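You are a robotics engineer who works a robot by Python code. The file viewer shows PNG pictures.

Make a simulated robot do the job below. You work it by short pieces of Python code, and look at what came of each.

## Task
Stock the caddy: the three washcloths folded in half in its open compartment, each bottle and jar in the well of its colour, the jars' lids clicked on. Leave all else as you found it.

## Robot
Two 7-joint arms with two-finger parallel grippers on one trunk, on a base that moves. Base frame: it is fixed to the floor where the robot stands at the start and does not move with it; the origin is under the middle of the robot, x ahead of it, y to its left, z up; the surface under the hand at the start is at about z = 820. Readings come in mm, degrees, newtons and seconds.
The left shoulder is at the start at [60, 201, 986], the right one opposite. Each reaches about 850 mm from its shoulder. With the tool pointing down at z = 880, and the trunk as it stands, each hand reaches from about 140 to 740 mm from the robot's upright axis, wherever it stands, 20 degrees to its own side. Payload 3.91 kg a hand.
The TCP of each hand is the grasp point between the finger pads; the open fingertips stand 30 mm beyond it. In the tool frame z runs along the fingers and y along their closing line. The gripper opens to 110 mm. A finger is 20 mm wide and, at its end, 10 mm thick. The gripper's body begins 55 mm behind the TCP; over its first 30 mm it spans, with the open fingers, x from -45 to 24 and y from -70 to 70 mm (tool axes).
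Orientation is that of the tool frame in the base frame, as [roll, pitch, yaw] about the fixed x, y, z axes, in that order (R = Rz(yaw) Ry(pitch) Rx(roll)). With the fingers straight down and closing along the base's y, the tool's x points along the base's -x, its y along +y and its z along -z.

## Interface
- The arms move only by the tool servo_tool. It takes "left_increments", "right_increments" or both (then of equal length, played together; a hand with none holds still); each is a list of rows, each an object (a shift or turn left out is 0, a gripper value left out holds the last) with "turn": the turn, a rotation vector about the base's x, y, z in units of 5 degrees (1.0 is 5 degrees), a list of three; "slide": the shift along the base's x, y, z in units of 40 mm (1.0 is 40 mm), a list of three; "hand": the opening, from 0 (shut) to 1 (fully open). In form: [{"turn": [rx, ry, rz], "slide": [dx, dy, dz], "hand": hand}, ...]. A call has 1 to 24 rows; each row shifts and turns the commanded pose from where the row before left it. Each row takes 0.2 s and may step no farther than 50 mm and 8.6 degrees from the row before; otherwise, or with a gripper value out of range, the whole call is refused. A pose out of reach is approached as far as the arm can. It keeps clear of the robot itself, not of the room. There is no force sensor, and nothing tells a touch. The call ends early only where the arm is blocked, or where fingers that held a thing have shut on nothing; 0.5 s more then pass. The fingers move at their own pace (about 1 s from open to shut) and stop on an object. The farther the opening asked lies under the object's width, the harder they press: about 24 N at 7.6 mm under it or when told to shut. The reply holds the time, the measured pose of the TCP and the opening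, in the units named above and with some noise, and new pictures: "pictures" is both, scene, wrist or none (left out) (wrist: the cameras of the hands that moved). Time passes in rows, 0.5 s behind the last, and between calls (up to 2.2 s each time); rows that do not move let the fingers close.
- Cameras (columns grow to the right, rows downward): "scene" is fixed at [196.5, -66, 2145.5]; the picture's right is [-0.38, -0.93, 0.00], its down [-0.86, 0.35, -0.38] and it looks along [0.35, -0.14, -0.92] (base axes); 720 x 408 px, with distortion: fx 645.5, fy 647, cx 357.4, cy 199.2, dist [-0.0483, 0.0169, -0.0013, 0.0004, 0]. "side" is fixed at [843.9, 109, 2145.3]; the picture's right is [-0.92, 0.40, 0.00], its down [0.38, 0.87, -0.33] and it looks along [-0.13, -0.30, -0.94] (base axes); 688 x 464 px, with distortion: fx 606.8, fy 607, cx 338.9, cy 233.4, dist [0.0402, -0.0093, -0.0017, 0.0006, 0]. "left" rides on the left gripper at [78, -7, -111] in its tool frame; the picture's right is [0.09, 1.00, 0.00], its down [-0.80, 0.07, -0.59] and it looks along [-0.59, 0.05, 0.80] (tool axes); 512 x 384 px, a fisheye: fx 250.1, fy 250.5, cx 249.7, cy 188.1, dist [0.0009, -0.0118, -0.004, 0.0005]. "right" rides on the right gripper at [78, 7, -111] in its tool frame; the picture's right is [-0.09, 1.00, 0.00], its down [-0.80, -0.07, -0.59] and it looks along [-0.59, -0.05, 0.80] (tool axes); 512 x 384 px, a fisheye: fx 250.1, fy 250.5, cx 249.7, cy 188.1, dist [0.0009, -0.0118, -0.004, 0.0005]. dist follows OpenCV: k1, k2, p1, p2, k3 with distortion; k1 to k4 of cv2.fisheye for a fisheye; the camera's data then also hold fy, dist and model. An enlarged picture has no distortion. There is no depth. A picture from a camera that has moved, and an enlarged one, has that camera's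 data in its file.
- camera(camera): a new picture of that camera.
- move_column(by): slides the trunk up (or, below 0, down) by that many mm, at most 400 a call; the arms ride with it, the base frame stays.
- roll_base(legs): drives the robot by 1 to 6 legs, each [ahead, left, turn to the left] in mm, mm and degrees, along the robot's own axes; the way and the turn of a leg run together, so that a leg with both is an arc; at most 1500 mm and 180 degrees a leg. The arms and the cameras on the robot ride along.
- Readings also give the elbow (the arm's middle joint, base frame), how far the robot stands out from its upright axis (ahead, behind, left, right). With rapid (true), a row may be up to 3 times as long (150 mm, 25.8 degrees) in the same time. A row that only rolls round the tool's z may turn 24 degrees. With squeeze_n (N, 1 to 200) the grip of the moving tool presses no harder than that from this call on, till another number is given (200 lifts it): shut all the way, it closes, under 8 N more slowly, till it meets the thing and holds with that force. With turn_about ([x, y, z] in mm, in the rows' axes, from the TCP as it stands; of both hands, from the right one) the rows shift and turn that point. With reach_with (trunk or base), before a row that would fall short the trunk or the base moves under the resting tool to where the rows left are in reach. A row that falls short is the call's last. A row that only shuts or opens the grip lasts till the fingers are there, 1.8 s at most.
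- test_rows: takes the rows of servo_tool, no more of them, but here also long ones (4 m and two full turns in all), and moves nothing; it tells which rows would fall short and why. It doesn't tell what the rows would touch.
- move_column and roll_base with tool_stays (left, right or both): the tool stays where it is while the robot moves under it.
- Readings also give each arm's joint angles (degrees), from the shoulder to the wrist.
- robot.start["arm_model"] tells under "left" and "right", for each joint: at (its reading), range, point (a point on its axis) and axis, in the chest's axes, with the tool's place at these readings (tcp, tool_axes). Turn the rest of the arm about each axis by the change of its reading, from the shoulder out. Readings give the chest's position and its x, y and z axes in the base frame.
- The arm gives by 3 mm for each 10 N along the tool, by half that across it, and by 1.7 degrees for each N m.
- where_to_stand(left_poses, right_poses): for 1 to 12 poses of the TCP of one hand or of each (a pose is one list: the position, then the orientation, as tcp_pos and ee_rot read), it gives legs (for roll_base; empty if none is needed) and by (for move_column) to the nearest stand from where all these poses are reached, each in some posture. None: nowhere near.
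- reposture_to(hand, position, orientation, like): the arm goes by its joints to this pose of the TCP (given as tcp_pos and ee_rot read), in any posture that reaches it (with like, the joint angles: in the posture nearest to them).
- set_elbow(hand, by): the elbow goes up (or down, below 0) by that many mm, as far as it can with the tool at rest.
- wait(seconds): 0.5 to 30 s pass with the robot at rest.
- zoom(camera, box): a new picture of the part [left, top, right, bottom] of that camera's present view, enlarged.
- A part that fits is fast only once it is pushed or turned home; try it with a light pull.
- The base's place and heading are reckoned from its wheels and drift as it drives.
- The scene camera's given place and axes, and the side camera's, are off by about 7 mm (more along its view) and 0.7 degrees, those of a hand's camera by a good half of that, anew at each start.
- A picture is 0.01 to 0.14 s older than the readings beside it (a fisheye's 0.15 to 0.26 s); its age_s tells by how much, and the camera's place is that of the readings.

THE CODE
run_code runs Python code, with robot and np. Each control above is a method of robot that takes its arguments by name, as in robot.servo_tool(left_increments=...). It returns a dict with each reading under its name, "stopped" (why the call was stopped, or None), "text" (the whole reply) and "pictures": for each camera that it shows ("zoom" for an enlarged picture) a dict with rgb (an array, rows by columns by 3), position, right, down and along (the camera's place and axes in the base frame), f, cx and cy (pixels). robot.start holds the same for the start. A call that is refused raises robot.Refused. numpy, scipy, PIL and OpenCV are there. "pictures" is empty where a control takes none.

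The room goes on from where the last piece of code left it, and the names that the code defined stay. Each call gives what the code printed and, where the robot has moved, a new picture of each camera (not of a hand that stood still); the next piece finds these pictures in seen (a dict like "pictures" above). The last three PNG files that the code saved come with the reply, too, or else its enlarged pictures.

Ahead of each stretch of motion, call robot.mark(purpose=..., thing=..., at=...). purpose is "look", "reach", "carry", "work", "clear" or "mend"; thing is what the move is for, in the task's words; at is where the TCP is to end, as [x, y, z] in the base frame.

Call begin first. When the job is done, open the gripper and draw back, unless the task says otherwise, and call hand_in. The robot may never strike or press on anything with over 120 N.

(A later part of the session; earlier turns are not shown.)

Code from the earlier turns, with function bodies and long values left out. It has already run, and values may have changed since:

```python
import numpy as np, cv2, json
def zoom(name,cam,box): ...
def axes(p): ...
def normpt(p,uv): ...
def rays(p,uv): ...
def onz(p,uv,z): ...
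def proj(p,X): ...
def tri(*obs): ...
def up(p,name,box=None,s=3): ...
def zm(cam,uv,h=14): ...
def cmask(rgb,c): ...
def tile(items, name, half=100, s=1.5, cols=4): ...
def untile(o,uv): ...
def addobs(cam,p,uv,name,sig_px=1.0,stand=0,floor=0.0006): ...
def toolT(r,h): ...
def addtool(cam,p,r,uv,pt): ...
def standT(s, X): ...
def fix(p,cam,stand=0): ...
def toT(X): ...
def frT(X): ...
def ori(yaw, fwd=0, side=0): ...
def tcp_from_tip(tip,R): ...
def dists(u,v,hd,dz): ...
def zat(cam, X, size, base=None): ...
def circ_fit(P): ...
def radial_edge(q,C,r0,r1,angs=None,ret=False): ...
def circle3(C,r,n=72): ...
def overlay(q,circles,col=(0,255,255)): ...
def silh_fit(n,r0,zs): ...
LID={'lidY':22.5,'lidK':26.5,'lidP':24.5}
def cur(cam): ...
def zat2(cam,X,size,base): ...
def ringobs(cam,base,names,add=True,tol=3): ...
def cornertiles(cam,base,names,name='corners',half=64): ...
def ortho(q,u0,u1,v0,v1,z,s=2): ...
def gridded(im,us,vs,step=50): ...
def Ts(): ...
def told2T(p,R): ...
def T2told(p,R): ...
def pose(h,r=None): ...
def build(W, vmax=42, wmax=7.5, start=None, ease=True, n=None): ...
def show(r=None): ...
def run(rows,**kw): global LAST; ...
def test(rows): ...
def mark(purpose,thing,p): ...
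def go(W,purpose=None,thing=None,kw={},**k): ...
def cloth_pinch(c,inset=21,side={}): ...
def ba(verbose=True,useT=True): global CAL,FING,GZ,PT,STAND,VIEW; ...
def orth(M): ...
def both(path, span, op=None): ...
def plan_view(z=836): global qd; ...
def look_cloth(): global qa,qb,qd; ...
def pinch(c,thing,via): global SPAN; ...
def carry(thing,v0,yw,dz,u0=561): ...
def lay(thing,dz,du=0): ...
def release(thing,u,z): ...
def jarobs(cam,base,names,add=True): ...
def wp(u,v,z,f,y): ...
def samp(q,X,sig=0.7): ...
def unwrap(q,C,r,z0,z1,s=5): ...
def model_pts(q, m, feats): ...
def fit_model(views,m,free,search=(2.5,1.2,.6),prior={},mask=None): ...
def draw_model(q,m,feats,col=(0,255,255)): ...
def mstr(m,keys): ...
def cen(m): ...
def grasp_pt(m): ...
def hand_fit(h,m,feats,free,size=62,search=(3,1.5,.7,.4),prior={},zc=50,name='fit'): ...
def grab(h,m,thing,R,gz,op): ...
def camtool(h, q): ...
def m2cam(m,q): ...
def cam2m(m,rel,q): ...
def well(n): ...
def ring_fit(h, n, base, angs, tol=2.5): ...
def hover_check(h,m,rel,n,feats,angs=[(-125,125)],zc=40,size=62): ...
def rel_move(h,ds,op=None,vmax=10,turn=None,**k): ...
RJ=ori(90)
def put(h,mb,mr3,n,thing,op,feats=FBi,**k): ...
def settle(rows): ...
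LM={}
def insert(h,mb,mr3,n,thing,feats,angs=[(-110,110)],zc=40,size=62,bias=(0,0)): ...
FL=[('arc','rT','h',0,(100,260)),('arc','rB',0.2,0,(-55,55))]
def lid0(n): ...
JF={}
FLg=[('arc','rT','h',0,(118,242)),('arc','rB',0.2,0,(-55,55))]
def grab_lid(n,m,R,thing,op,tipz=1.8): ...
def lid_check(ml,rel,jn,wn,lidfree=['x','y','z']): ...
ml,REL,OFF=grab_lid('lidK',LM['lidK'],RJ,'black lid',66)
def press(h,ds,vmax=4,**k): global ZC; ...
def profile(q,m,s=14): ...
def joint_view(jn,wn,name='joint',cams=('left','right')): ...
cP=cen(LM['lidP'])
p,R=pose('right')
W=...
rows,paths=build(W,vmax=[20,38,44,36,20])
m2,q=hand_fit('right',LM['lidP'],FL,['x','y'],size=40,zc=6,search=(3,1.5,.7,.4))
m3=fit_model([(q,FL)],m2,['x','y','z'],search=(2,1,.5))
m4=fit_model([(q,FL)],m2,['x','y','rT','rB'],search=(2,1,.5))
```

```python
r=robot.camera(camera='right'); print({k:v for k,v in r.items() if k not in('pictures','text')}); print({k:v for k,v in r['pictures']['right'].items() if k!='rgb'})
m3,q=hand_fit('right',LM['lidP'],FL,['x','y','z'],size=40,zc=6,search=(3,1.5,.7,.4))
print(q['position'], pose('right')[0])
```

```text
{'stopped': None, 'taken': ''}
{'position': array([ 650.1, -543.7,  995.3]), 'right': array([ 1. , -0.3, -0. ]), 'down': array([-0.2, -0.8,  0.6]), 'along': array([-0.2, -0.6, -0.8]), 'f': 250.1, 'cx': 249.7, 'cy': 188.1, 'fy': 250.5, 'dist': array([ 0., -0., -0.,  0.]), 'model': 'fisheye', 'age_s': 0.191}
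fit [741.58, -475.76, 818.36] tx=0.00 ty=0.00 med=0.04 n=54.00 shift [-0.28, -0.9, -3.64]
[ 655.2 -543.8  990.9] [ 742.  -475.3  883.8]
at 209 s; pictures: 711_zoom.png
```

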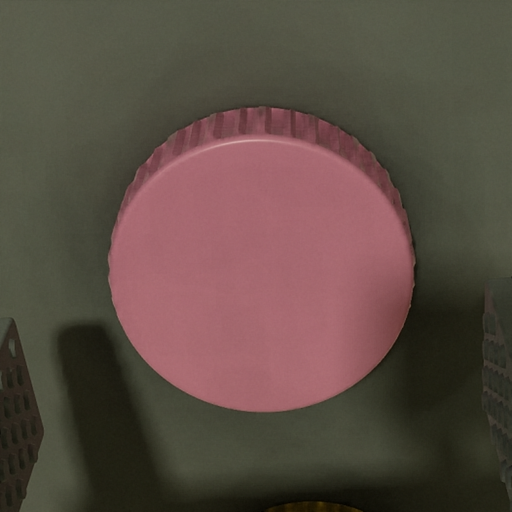

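```python
LAST=robot.wait(seconds=0.5); show()
m3,q=hand_fit('right',LM['lidP'],FL,['x','y','z'],size=40,zc=6,search=(3,1.5,.7,.4))
m2,q=hand_fit('right',LM['lidP'],FL,['x','y'],size=40,zc=6,search=(3,1.5,.7,.4))
_=tile([('z',draw_model(q,m3,FL),None),('xy',draw_model(q,m2,FL),None)],'fit',half=256,s=1.2,cols=2)
```

```text
left tcp [665.  110.1 985.8] tip [679.9 110.2 959.8] z-axis [29.8  0.2] yaw 179.8 w 58.8 elbow [ 393.  106. 1427.] [-45.2, 32.8, -43.7, 124.5, 15.8, 2.9, -13.5]
right tcp [ 742.1 -475.3  884. ] tip [ 742.  -475.3  854. ] z-axis [-0.1 -0. ] yaw 90.0 w 63.8 elbow [ 533. -409. 1314.] [16.6, 45.5, -16.5, 82.4, -8.8, 44.2, 72.7]
t 209.6 chest z 1115.4 stopped None
fit [741.99, -475.5, 821.54] tx=0.00 ty=0.00 med=0.03 n=54.00 shift [0.13, -0.63, -0.46]
fit [742.05, -475.25, 822.0] tx=0.00 ty=0.00 med=0.07 n=54.00 shift [0.19, -0.39, 0.0]
at 210 s; pictures: scene, side, fit.png
```

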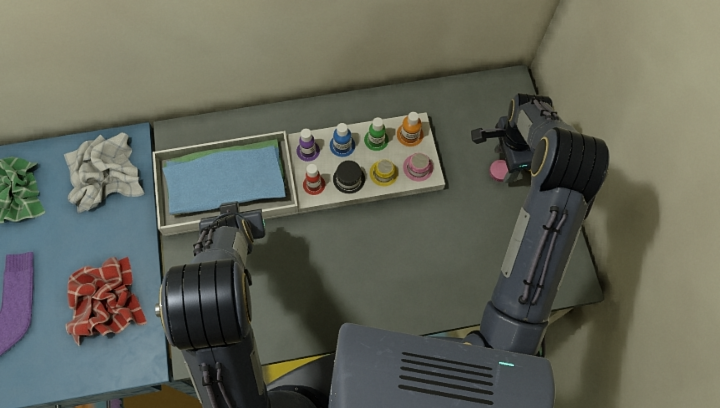

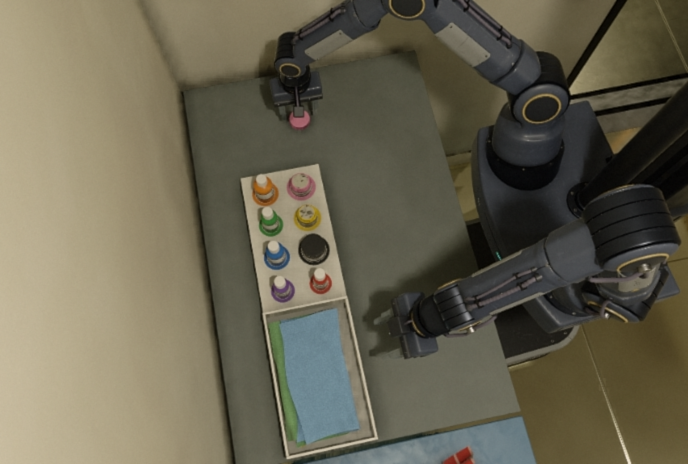

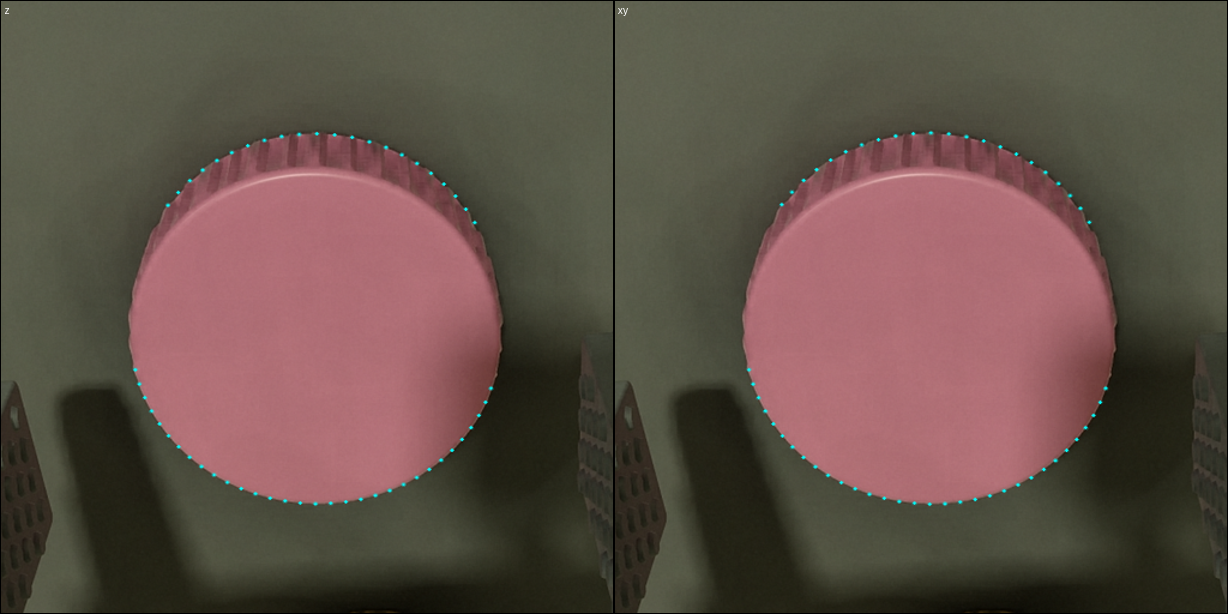

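```python
LM['lidP']=m2
ml,REL,OFF=grab_lid('lidP',LM['lidP'],RJ,'pink lid',62,1.8); print(OFF)
```

```text
left tcp [665.  110.1 985.8] tip [679.9 110.2 959.8] z-axis [29.8  0.2] yaw 179.7 w 58.8 elbow [ 393.  106. 1427.] [-45.2, 32.8, -43.7, 124.5, 15.8, 2.9, -13.5]
right tcp [ 743.2 -475.1  853.8] tip [ 743.1 -475.1  823.8] z-axis [-0.1  0.1] yaw 89.9 w 47.6 elbow [ 546. -413. 1295.] [18.0, 49.3, -16.2, 81.4, -8.2, 41.1, 72.4]
t 211.8 chest z 1115.4 stopped None
fit [742.39, -475.55, 822.0] tx=0.00 ty=0.00 med=0.08 n=46.00 shift [0.34, -0.3, 0.0]
[ 0.8  0.4 31.8]
at 212 s; pictures: scene, right, side, fit2.png
```

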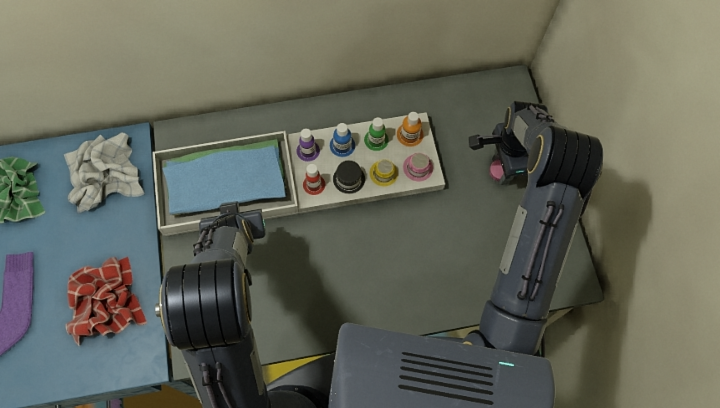

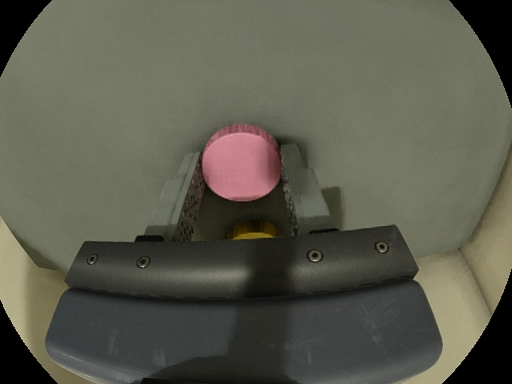

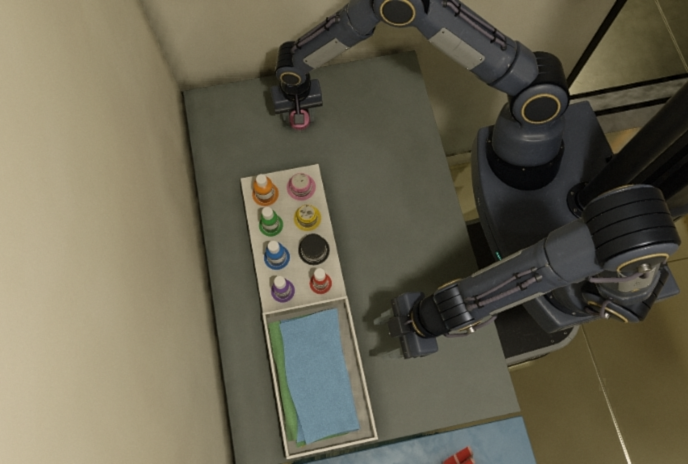

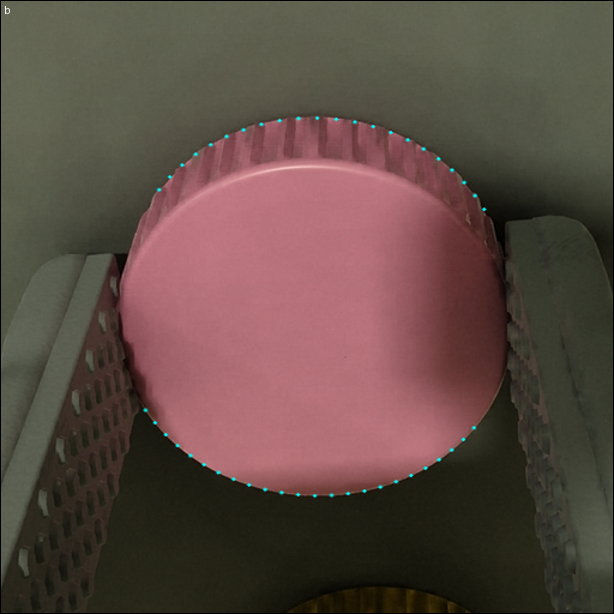

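```python
tgt=cen(JF['jarP'])+[-.7,-.5,0]; tgt[2]=834.2+52.1+3; tgt+=OFF; print(tgt)
p,R=pose('right')
W={'right':[(p+[0,2,30],RJ,0),([754,-410,930],RJ,0),([769,-325,938],RJ,0),(tgt+[0,-2,9],RJ,0),(tgt,RJ,0)]}
rows,paths=build(W,vmax=[24,38,38,24,8]); print(test(rows)); print(np.round(paths['right'][0],0))
assert test(rows)=='every row is in reach'
mark('carry','pink lid',tgt); run(settle(settle(rows))); show()
a,b=lid_check(ml,REL,'jarP','pink')
```

```text
[ 772.3 -287.1  921.1]
every row is in reach
[[ 743. -475.  854.]
 [ 743. -475.  866.]
 [ 743. -472.  888.]
 [ 747. -447.  913.]
 [ 754. -412.  930.]
 [ 760. -377.  935.]
 [ 767. -341.  938.]
 [ 770. -312.  937.]
 [ 772. -290.  931.]
 [ 772. -287.  925.]
 [ 772. -287.  921.]]
left tcp [664.9 110.7 985.7] tip [679.8 110.8 959.7] z-axis [29.8  0.2] yaw 179.8 w 58.8 elbow [ 393.  106. 1427.] [-45.2, 32.8, -43.7, 124.5, 15.8, 2.9, -13.5]
right tcp [ 772.  -286.8  921.5] tip [ 772.2 -286.8  891.5] z-axis [ 0.4 -0.1] yaw 89.8 w 47.6 elbow [ 542. -306. 1341.] [-8.2, 47.8, -19.0, 85.6, -8.4, 46.4, 95.4]
t 214.3 chest z 1115.4 stopped None
ring [771.53, -287.24, 851.81] med=0.05 n=32.00 vs map [-1.0, -0.65, -0.04] | z free [771.56, -287.06, 852.61] med=0.05
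lid [771.49, -286.96, 890.08] med=0.03 in hand moved [0.06, 0.33, 0.49]
jar by ring [771.22, -287.73, 834.11]   by label [771.36, -287.65, 834.11] med=0.03
jar - lid [-0.13, -0.69, -55.97]  lid bottom over jar bottom 55.97
at 214 s; pictures: scene, right, side, fit.png
```

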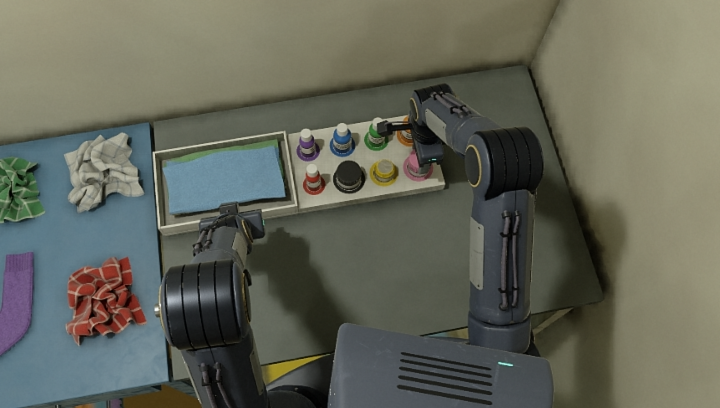

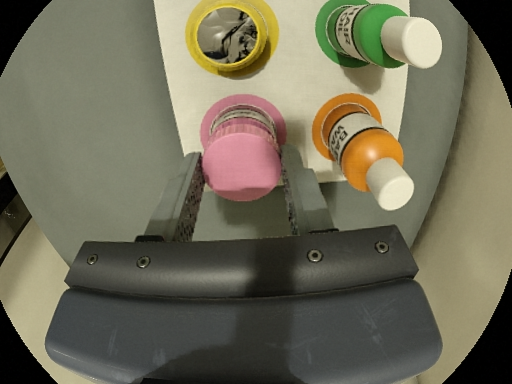

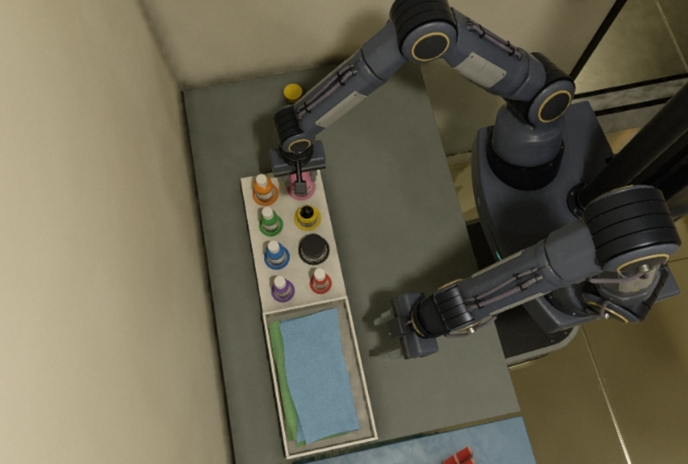

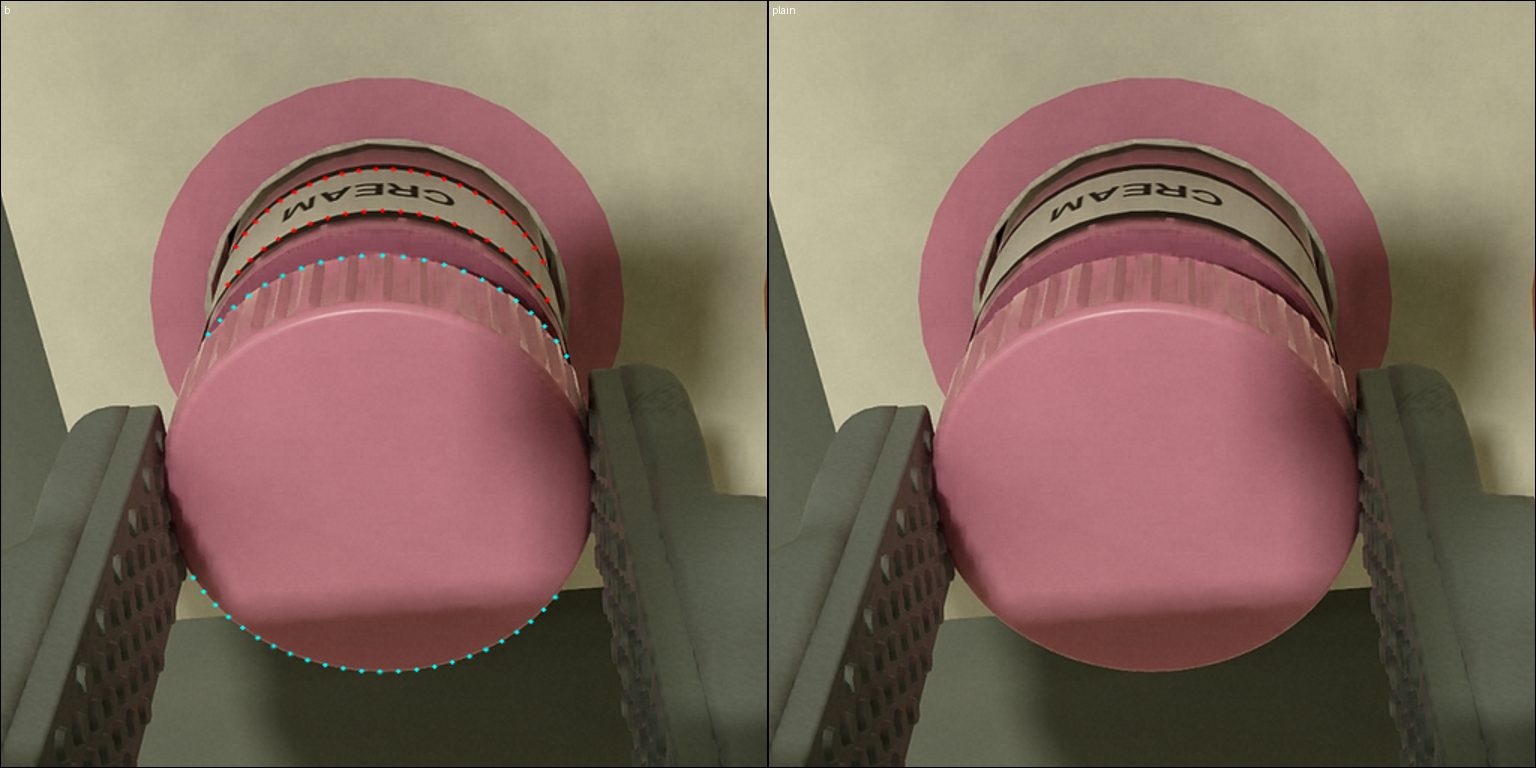

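```python
ZC=pose('right')[0][2]
mark('work','pink jar lid',[772,-287.4,911.3])
press('right',[[-.1,-.6,-3],[-.1,-.6,-21]],vmax=4)
q0=joint_view('jarP','pink',name='j0',cams=('right',))
```

```text
cmd z 900.5 is 911.5 give 11.0 ~N 36.7 w 47.6 tilt [ 0.3 -0.2]
at 216 s; pictures: scene, right, side, j0.png
```

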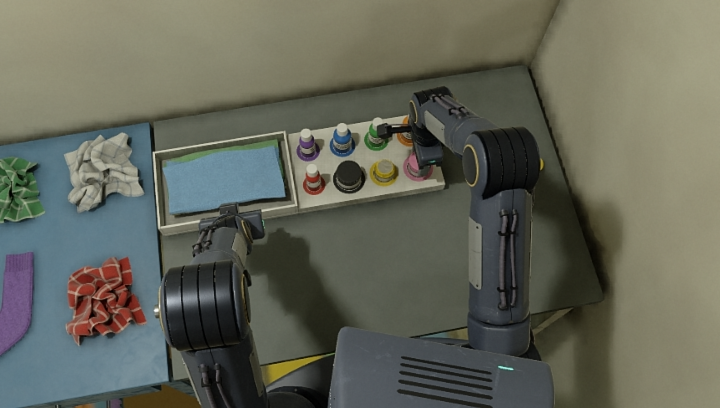

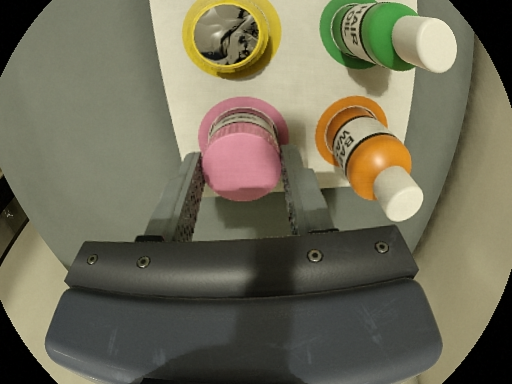

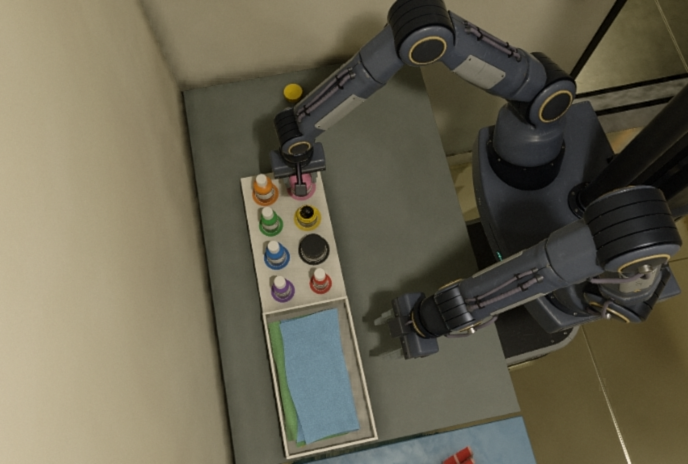

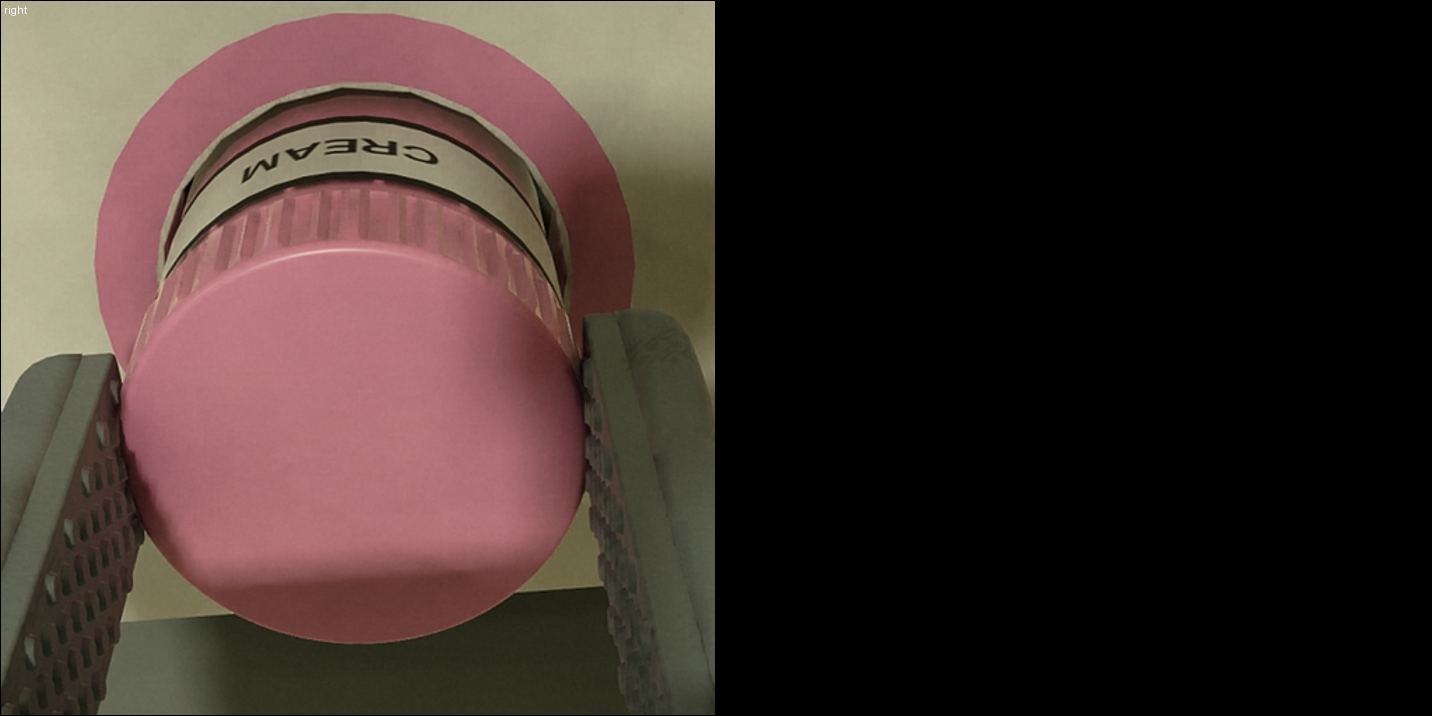

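```python
mark('work','pink jar lid',pose('right')[0]+[0,0,5.5])
press('right',[[0,0,16.5]],vmax=9)
q1=joint_view('jarP','pink',name='j1',cams=('right',))
_=tile([('pressed',q0['right'],None),('pulled',q1['right'],None)],'j1',half=256,s=1.4,cols=2)
```

```text
cmd z 917.0 is 916.8 give -0.2 ~N -0.7 w 47.6 tilt [ 0.3 -0.1]
at 217 s; pictures: scene, right, side, j1.png
```

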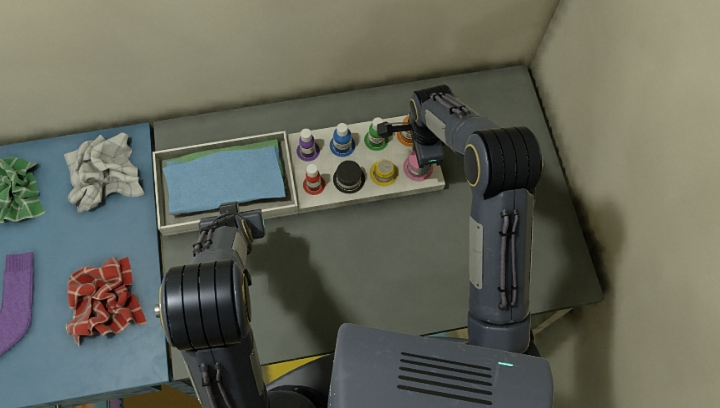

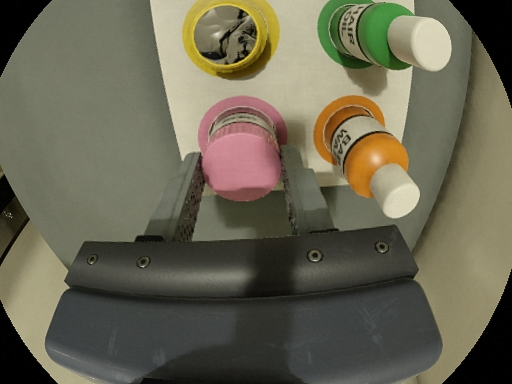

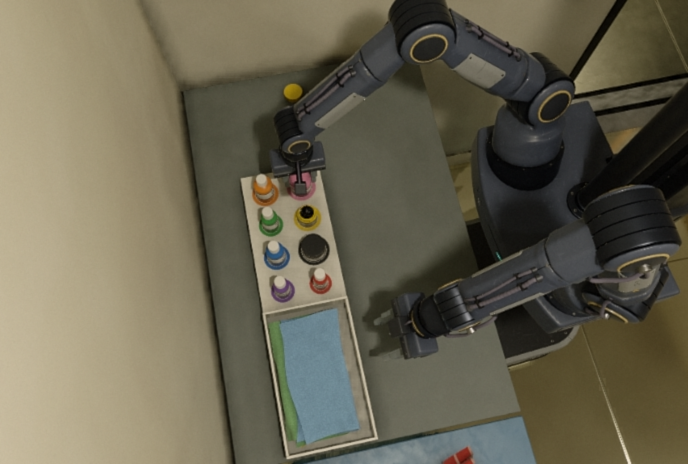

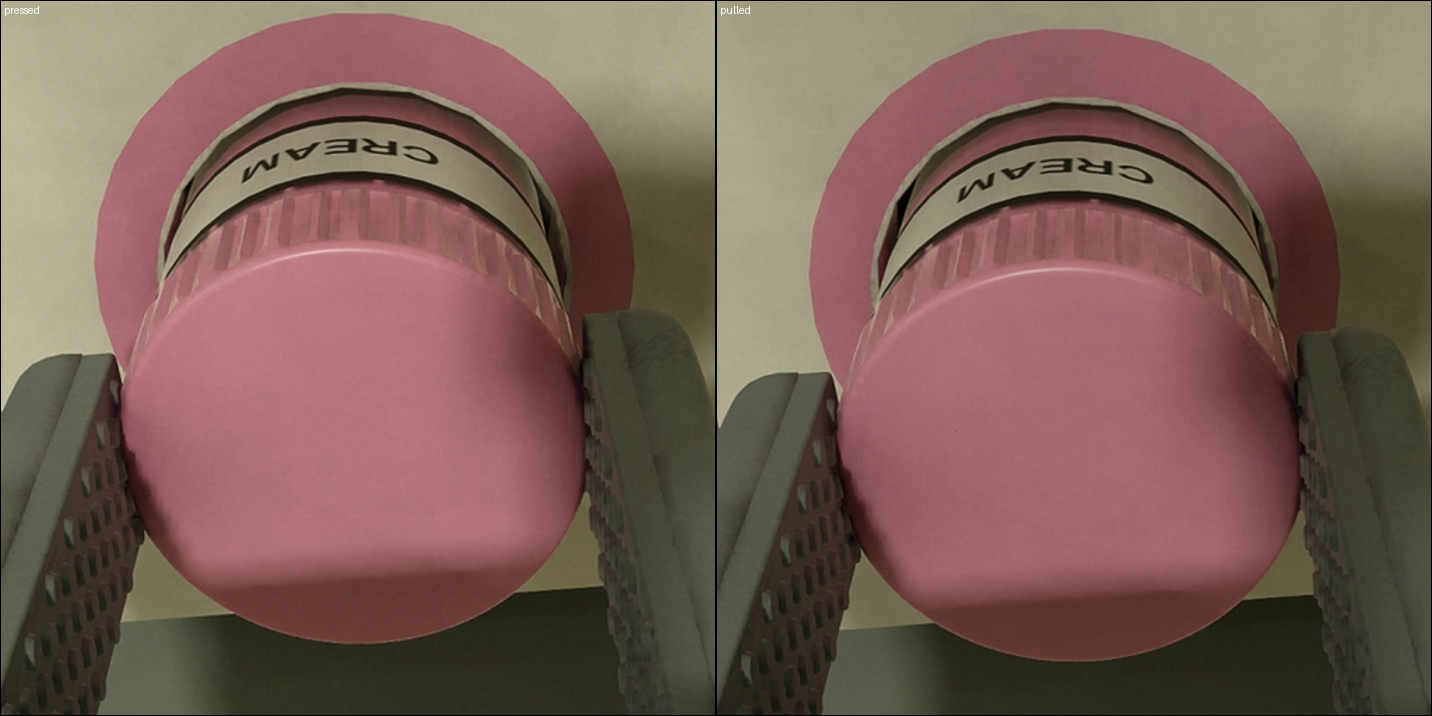

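```python
p,R=pose('right')
rows=rel_move('right',[[0,0,-5.4]],vmax=6)
rows['right']+=[{'slide':[0,0,0]},{'hand':60/110}]
mark('clear','pink jar lid',p+[0,0,-5.4]); run(rows); show()
RL=ori(90,0,-10); print(RL.round(2))
cY=cen(LM['lidY'])+[.2,-.4,0]
tip=cY+[0.5,0,3.6]+np.array([0,1.,0])*RL[1,2]/-RL[2,2]*4; g=tcp_from_tip(tip,RL); print(cY,tip,g)
p,R=pose('right')
W={'right':[(p+[0,0,24],RJ,60),([766,-350,940],RJ,60),([751,-480,922],RL,60),(g+[0,5,36],RL,60),(g+[0,0.5,10],RL,60),(g,RL,60)]}
rows,paths=build(W,vmax=[20,36,42,32,16,8]); print(test(rows)); print(np.round(paths['right'][0],0))
```

```text
left tcp [664.9 110.6 985.8] tip [679.8 110.7 959.8] z-axis [29.8  0.2] yaw 179.8 w 58.8 elbow [ 393.  106. 1427.] [-45.2, 32.8, -43.8, 124.5, 15.8, 2.9, -13.5]
right tcp [ 772.2 -287.4  911.9] tip [ 772.3 -287.4  881.9] z-axis [ 0.2 -0.1] yaw 89.9 w 59.6 elbow [ 546. -305. 1336.] [-7.8, 48.9, -19.1, 85.5, -8.1, 45.4, 95.1]
t 217.8 chest z 1115.4 stopped None
[[ 0.   1.   0. ]
 [ 1.  -0.  -0.2]
 [-0.2  0.  -1. ]]
[ 745.2 -551.9  822. ] [ 745.7 -552.6  825.6] [ 745.7 -547.4  855.1]
every row is in reach
[[ 772. -287.  912.]
 [ 772. -287.  925.]
 [ 772. -290.  937.]
 [ 769. -324.  940.]
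 [ 764. -364.  940.]
 [ 760. -404.  936.]
 [ 755. -445.  930.]
 [ 751. -480.  922.]
 [ 748. -514.  911.]
 [ 746. -539.  896.]
 [ 746. -545.  881.]
 [ 746. -547.  866.]
 [ 746. -547.  858.]
 [ 746. -547.  855.]]
at 218 s; pictures: scene, right, side
```

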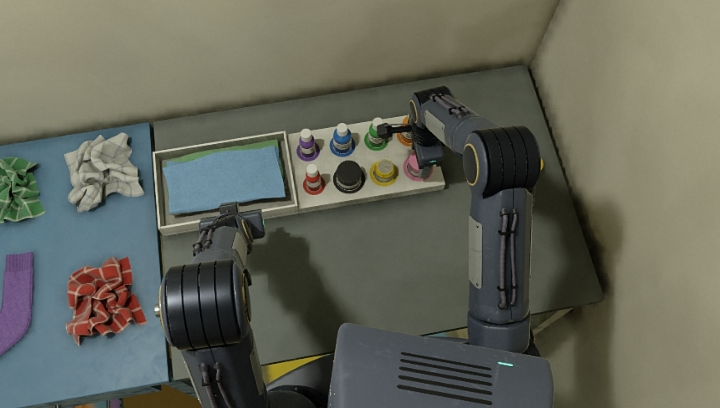

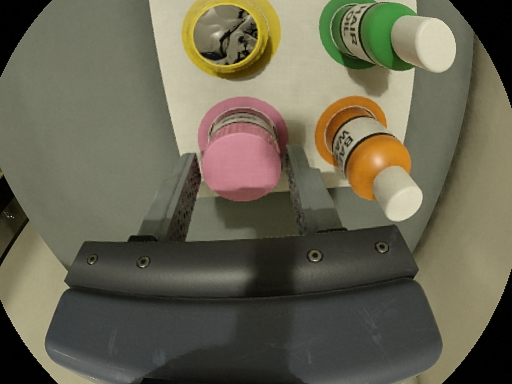

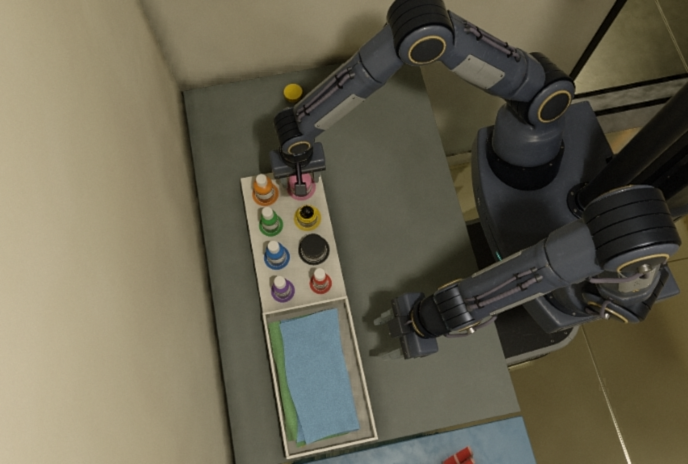

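```python
mark('reach','yellow lid',g); run(settle(rows)); show()
m2,q=hand_fit('right',LM['lidY'],FLg,['x','y'],size=38,zc=6,search=(3,1.5,.7,.4))
_=tile([('b',draw_model(q,m2,FLg),None)],'fit',half=256,s=1.2,cols=1)
```

```text
left tcp [665.  110.  985.8] tip [679.9 110.1 959.8] z-axis [29.8  0.2] yaw 179.7 w 58.8 elbow [ 394.  106. 1427.] [-45.0, 32.9, -43.6, 124.5, 15.8, 2.8, -13.5]
right tcp [ 745.6 -547.8  854.7] tip [ 745.6 -552.9  825.1] z-axis [ 0.1 -9.7] yaw 90.0 w 59.6 elbow [ 553. -413. 1285.] [18.5, 51.6, -22.6, 76.4, -12.7, 39.6, 72.5]
t 221.1 chest z 1115.8 stopped None
fit [744.36, -551.97, 822.0] tx=0.00 ty=0.00 med=0.05 n=46.00 shift [-0.67, -0.51, 0.0]
at 221 s; pictures: scene, right, side, fit.png
```

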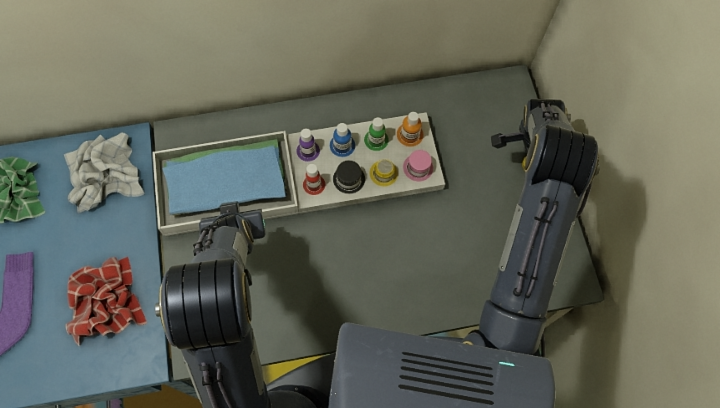

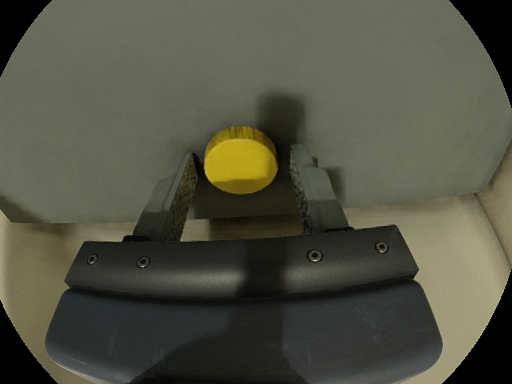

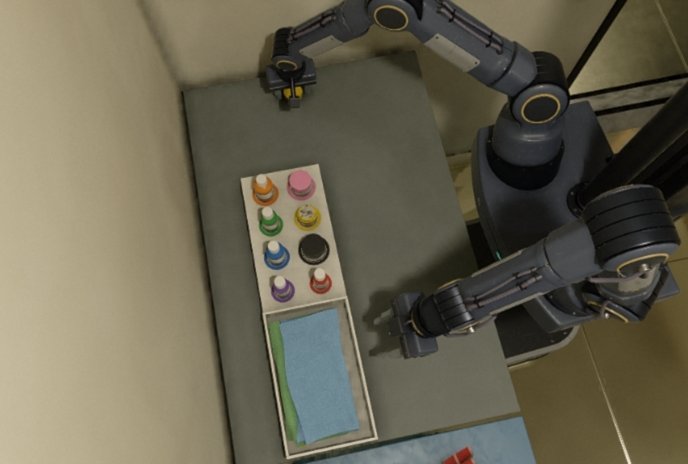

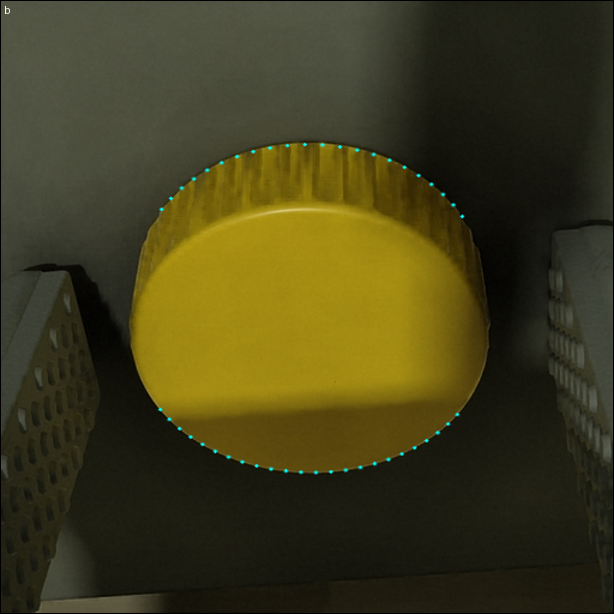

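```python
run({'right':[{'hand':0.0}]}); show()
ml,q=hand_fit('right',m2,FLg,['x','y'],size=38,zc=6,search=(2,1,.5))
REL=m2cam(ml,q); OFF=pose('right')[0]-cen(ml); RG=pose('right')[1]; print(OFF)
_=tile([('b',draw_model(q,ml,FLg),None)],'fit',half=256,s=1.2,cols=1)
tgt=cen(JF['jarY'])+[-.7,-.7,0]; tgt[2]=834.2+52.1+3; tgt+=OFF; print(tgt)
p,R=pose('right')
W={'right':[(p+[0,3,28],RG,0),([752,-480,925],RG,0),([763,-370,942],RG,0),([770,-260,942],RG,0),(tgt+[0,-3,11],RG,0),(tgt,RG,0)]}
rows,paths=build(W,vmax=[24,38,44,40,24,8]); print(test(rows)); print(np.round(paths['right'][0],0))
```

```text
left tcp [665.  110.1 985.8] tip [679.9 110.2 959.8] z-axis [29.8  0.2] yaw 179.8 w 58.8 elbow [ 394.  106. 1427.] [-45.0, 32.9, -43.6, 124.5, 15.8, 2.8, -13.5]
right tcp [ 745.8 -547.5  854.5] tip [ 745.7 -552.6  824.9] z-axis [-0.2 -9.9] yaw 90.0 w 43.7 elbow [ 555. -412. 1284.] [18.3, 51.8, -22.8, 76.2, -12.8, 39.9, 72.8]
t 222.4 chest z 1115.8 stopped None
fit [745.11, -552.18, 822.0] tx=0.00 ty=0.00 med=0.06 n=46.00 shift [0.76, -0.21, 0.0]
[ 0.7  4.7 32.5]
[ 772.  -205.3  921.8]
every row is in reach
[[ 746. -547.  854.]
 [ 746. -547.  867.]
 [ 746. -542.  889.]
 [ 749. -513.  911.]
 [ 752. -476.  926.]
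 [ 756. -437.  935.]
 [ 761. -395.  941.]
 [ 764. -355.  942.]
 [ 767. -315.  942.]
 [ 769. -278.  942.]
 [ 771. -248.  942.]
 [ 772. -221.  938.]
 [ 772. -208.  932.]
 [ 772. -206.  926.]
 [ 772. -205.  922.]]
at 222 s; pictures: scene, right, side, fit.png
```

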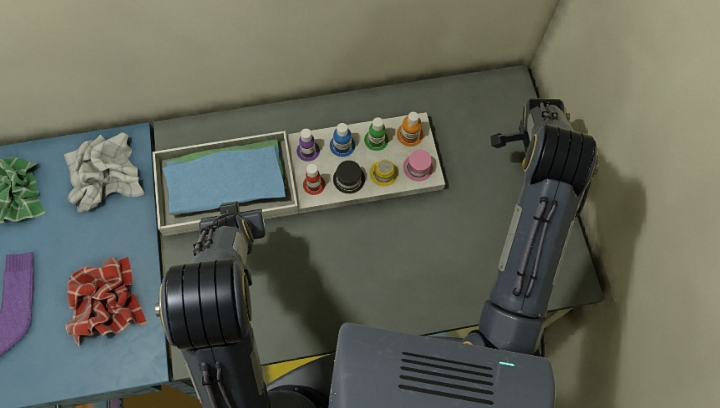

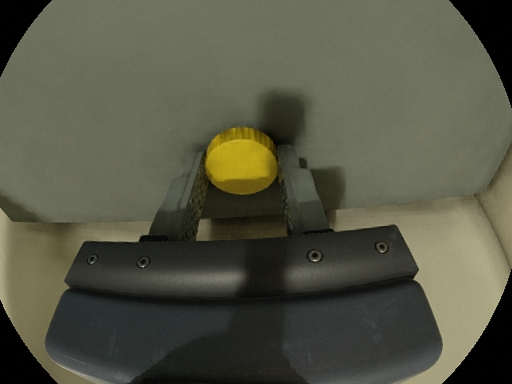

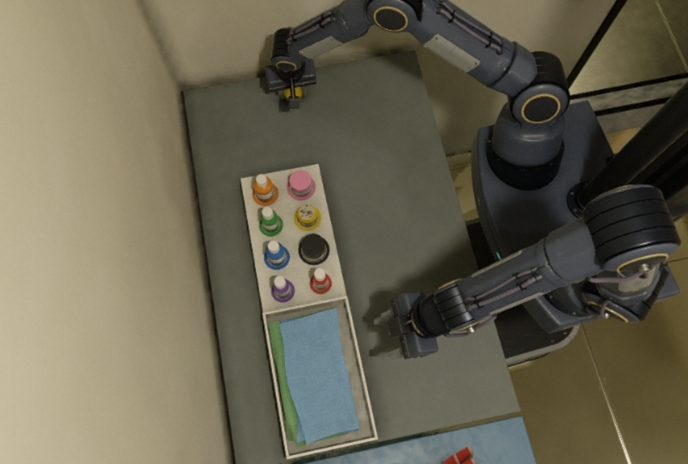

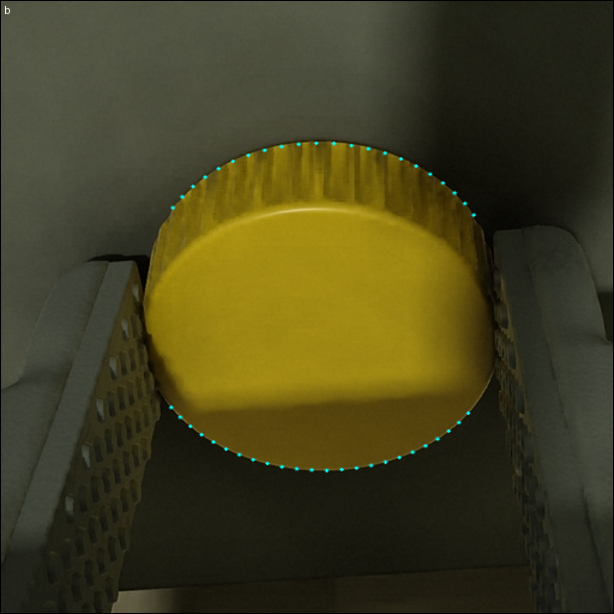

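```python
mark('carry','yellow lid',tgt); run(settle(settle(rows))); show()
a,b=lid_check(ml,REL,'jarY','yellow'); print(a['tx'],a['ty'])
```

```text
left tcp [665.  111.  985.6] tip [679.9 111.1 959.6] z-axis [29.8  0.2] yaw 179.8 w 58.8 elbow [ 394.  106. 1428.] [-44.9, 32.9, -43.5, 124.6, 15.8, 2.6, -13.5]
right tcp [ 772.1 -204.7  921.8] tip [ 772.  -209.9  892.3] z-axis [ -0.1 -10. ] yaw 90.0 w 43.7 elbow [ 545. -225. 1333.] [-23.0, 55.6, -23.1, 81.8, -13.7, 51.1, 112.1]
t 226.5 chest z 1116.4 stopped None
ring [771.88, -209.25, 851.81] med=0.02 n=32.00 vs map [-0.55, -0.6, -0.02] | z free [771.89, -209.21, 851.91] med=0.03
lid [771.72, -209.0, 889.57] med=0.05 in hand moved [0.09, 0.36, 0.32]
jar by ring [771.43, -209.93, 834.11]   by label [771.47, -209.74, 834.11] med=0.04
jar - lid [-0.25, -0.74, -55.46]  lid bottom over jar bottom 55.46
-0.1272218686672149 -0.1515945293107474
at 226 s; pictures: scene, right, side, fit.png
```

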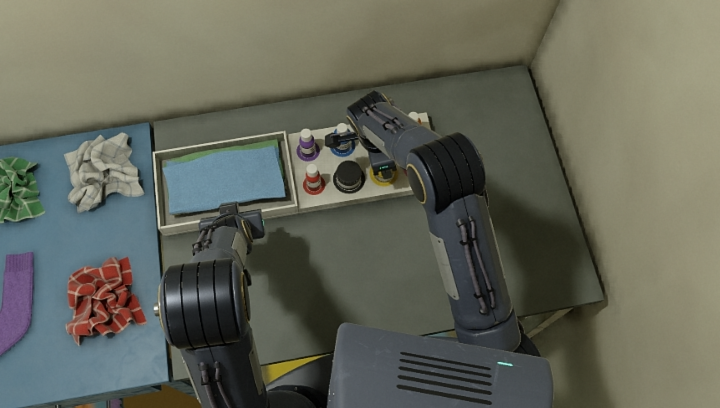

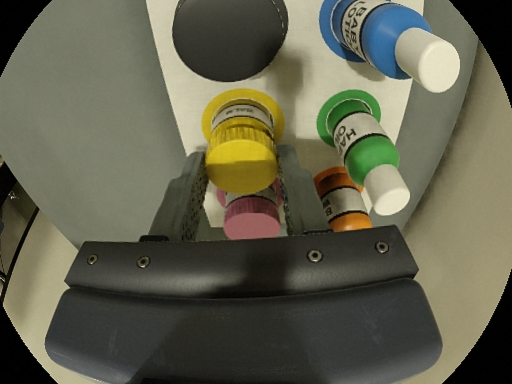

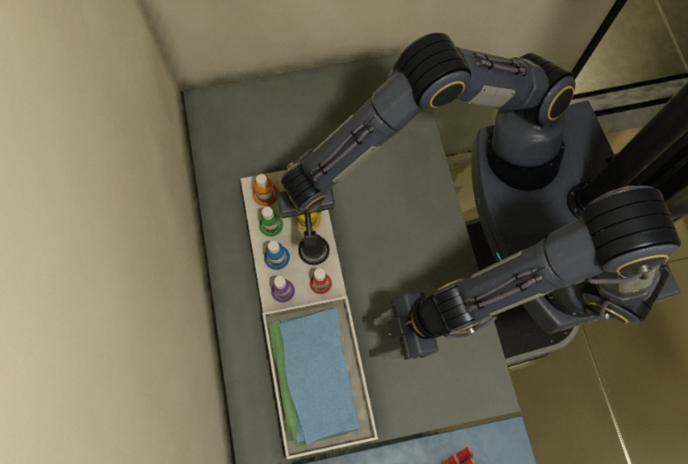

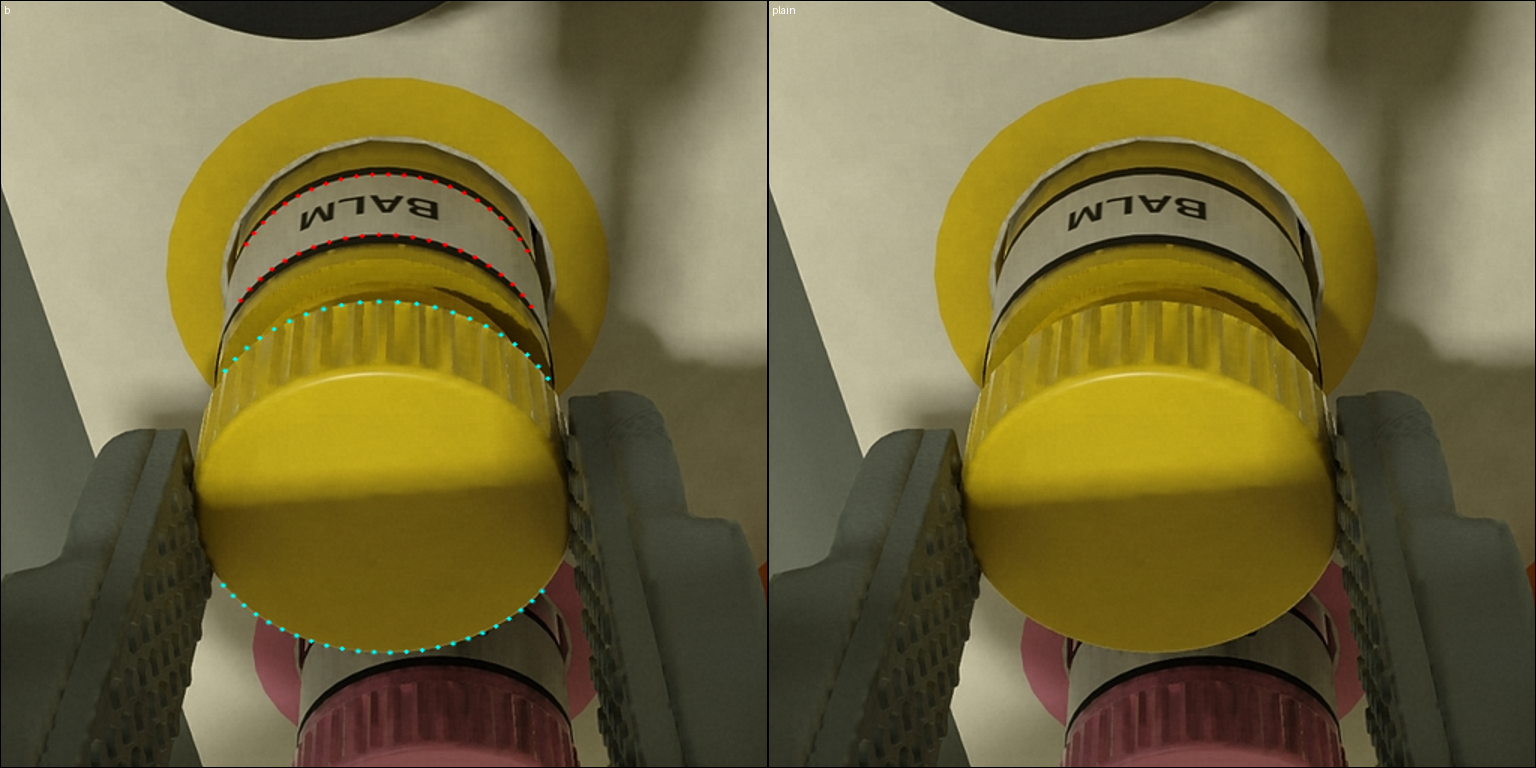

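```python
ZC=pose('right')[0][2]
mark('work','yellow jar lid',[771.9,-205.4,912.1])
press('right',[[-.2,-.6,-3],[-.2,-.6,-10],[-.2,-1.2,-20.5]],vmax=4)
q0=joint_view('jarY','yellow',name='j0')
```

```text
cmd z 901.3 is 912.3 give 11.0 ~N 36.7 w 43.7 tilt [  0.  -10.1]
at 228 s; pictures: scene, right, side, j0.png
```

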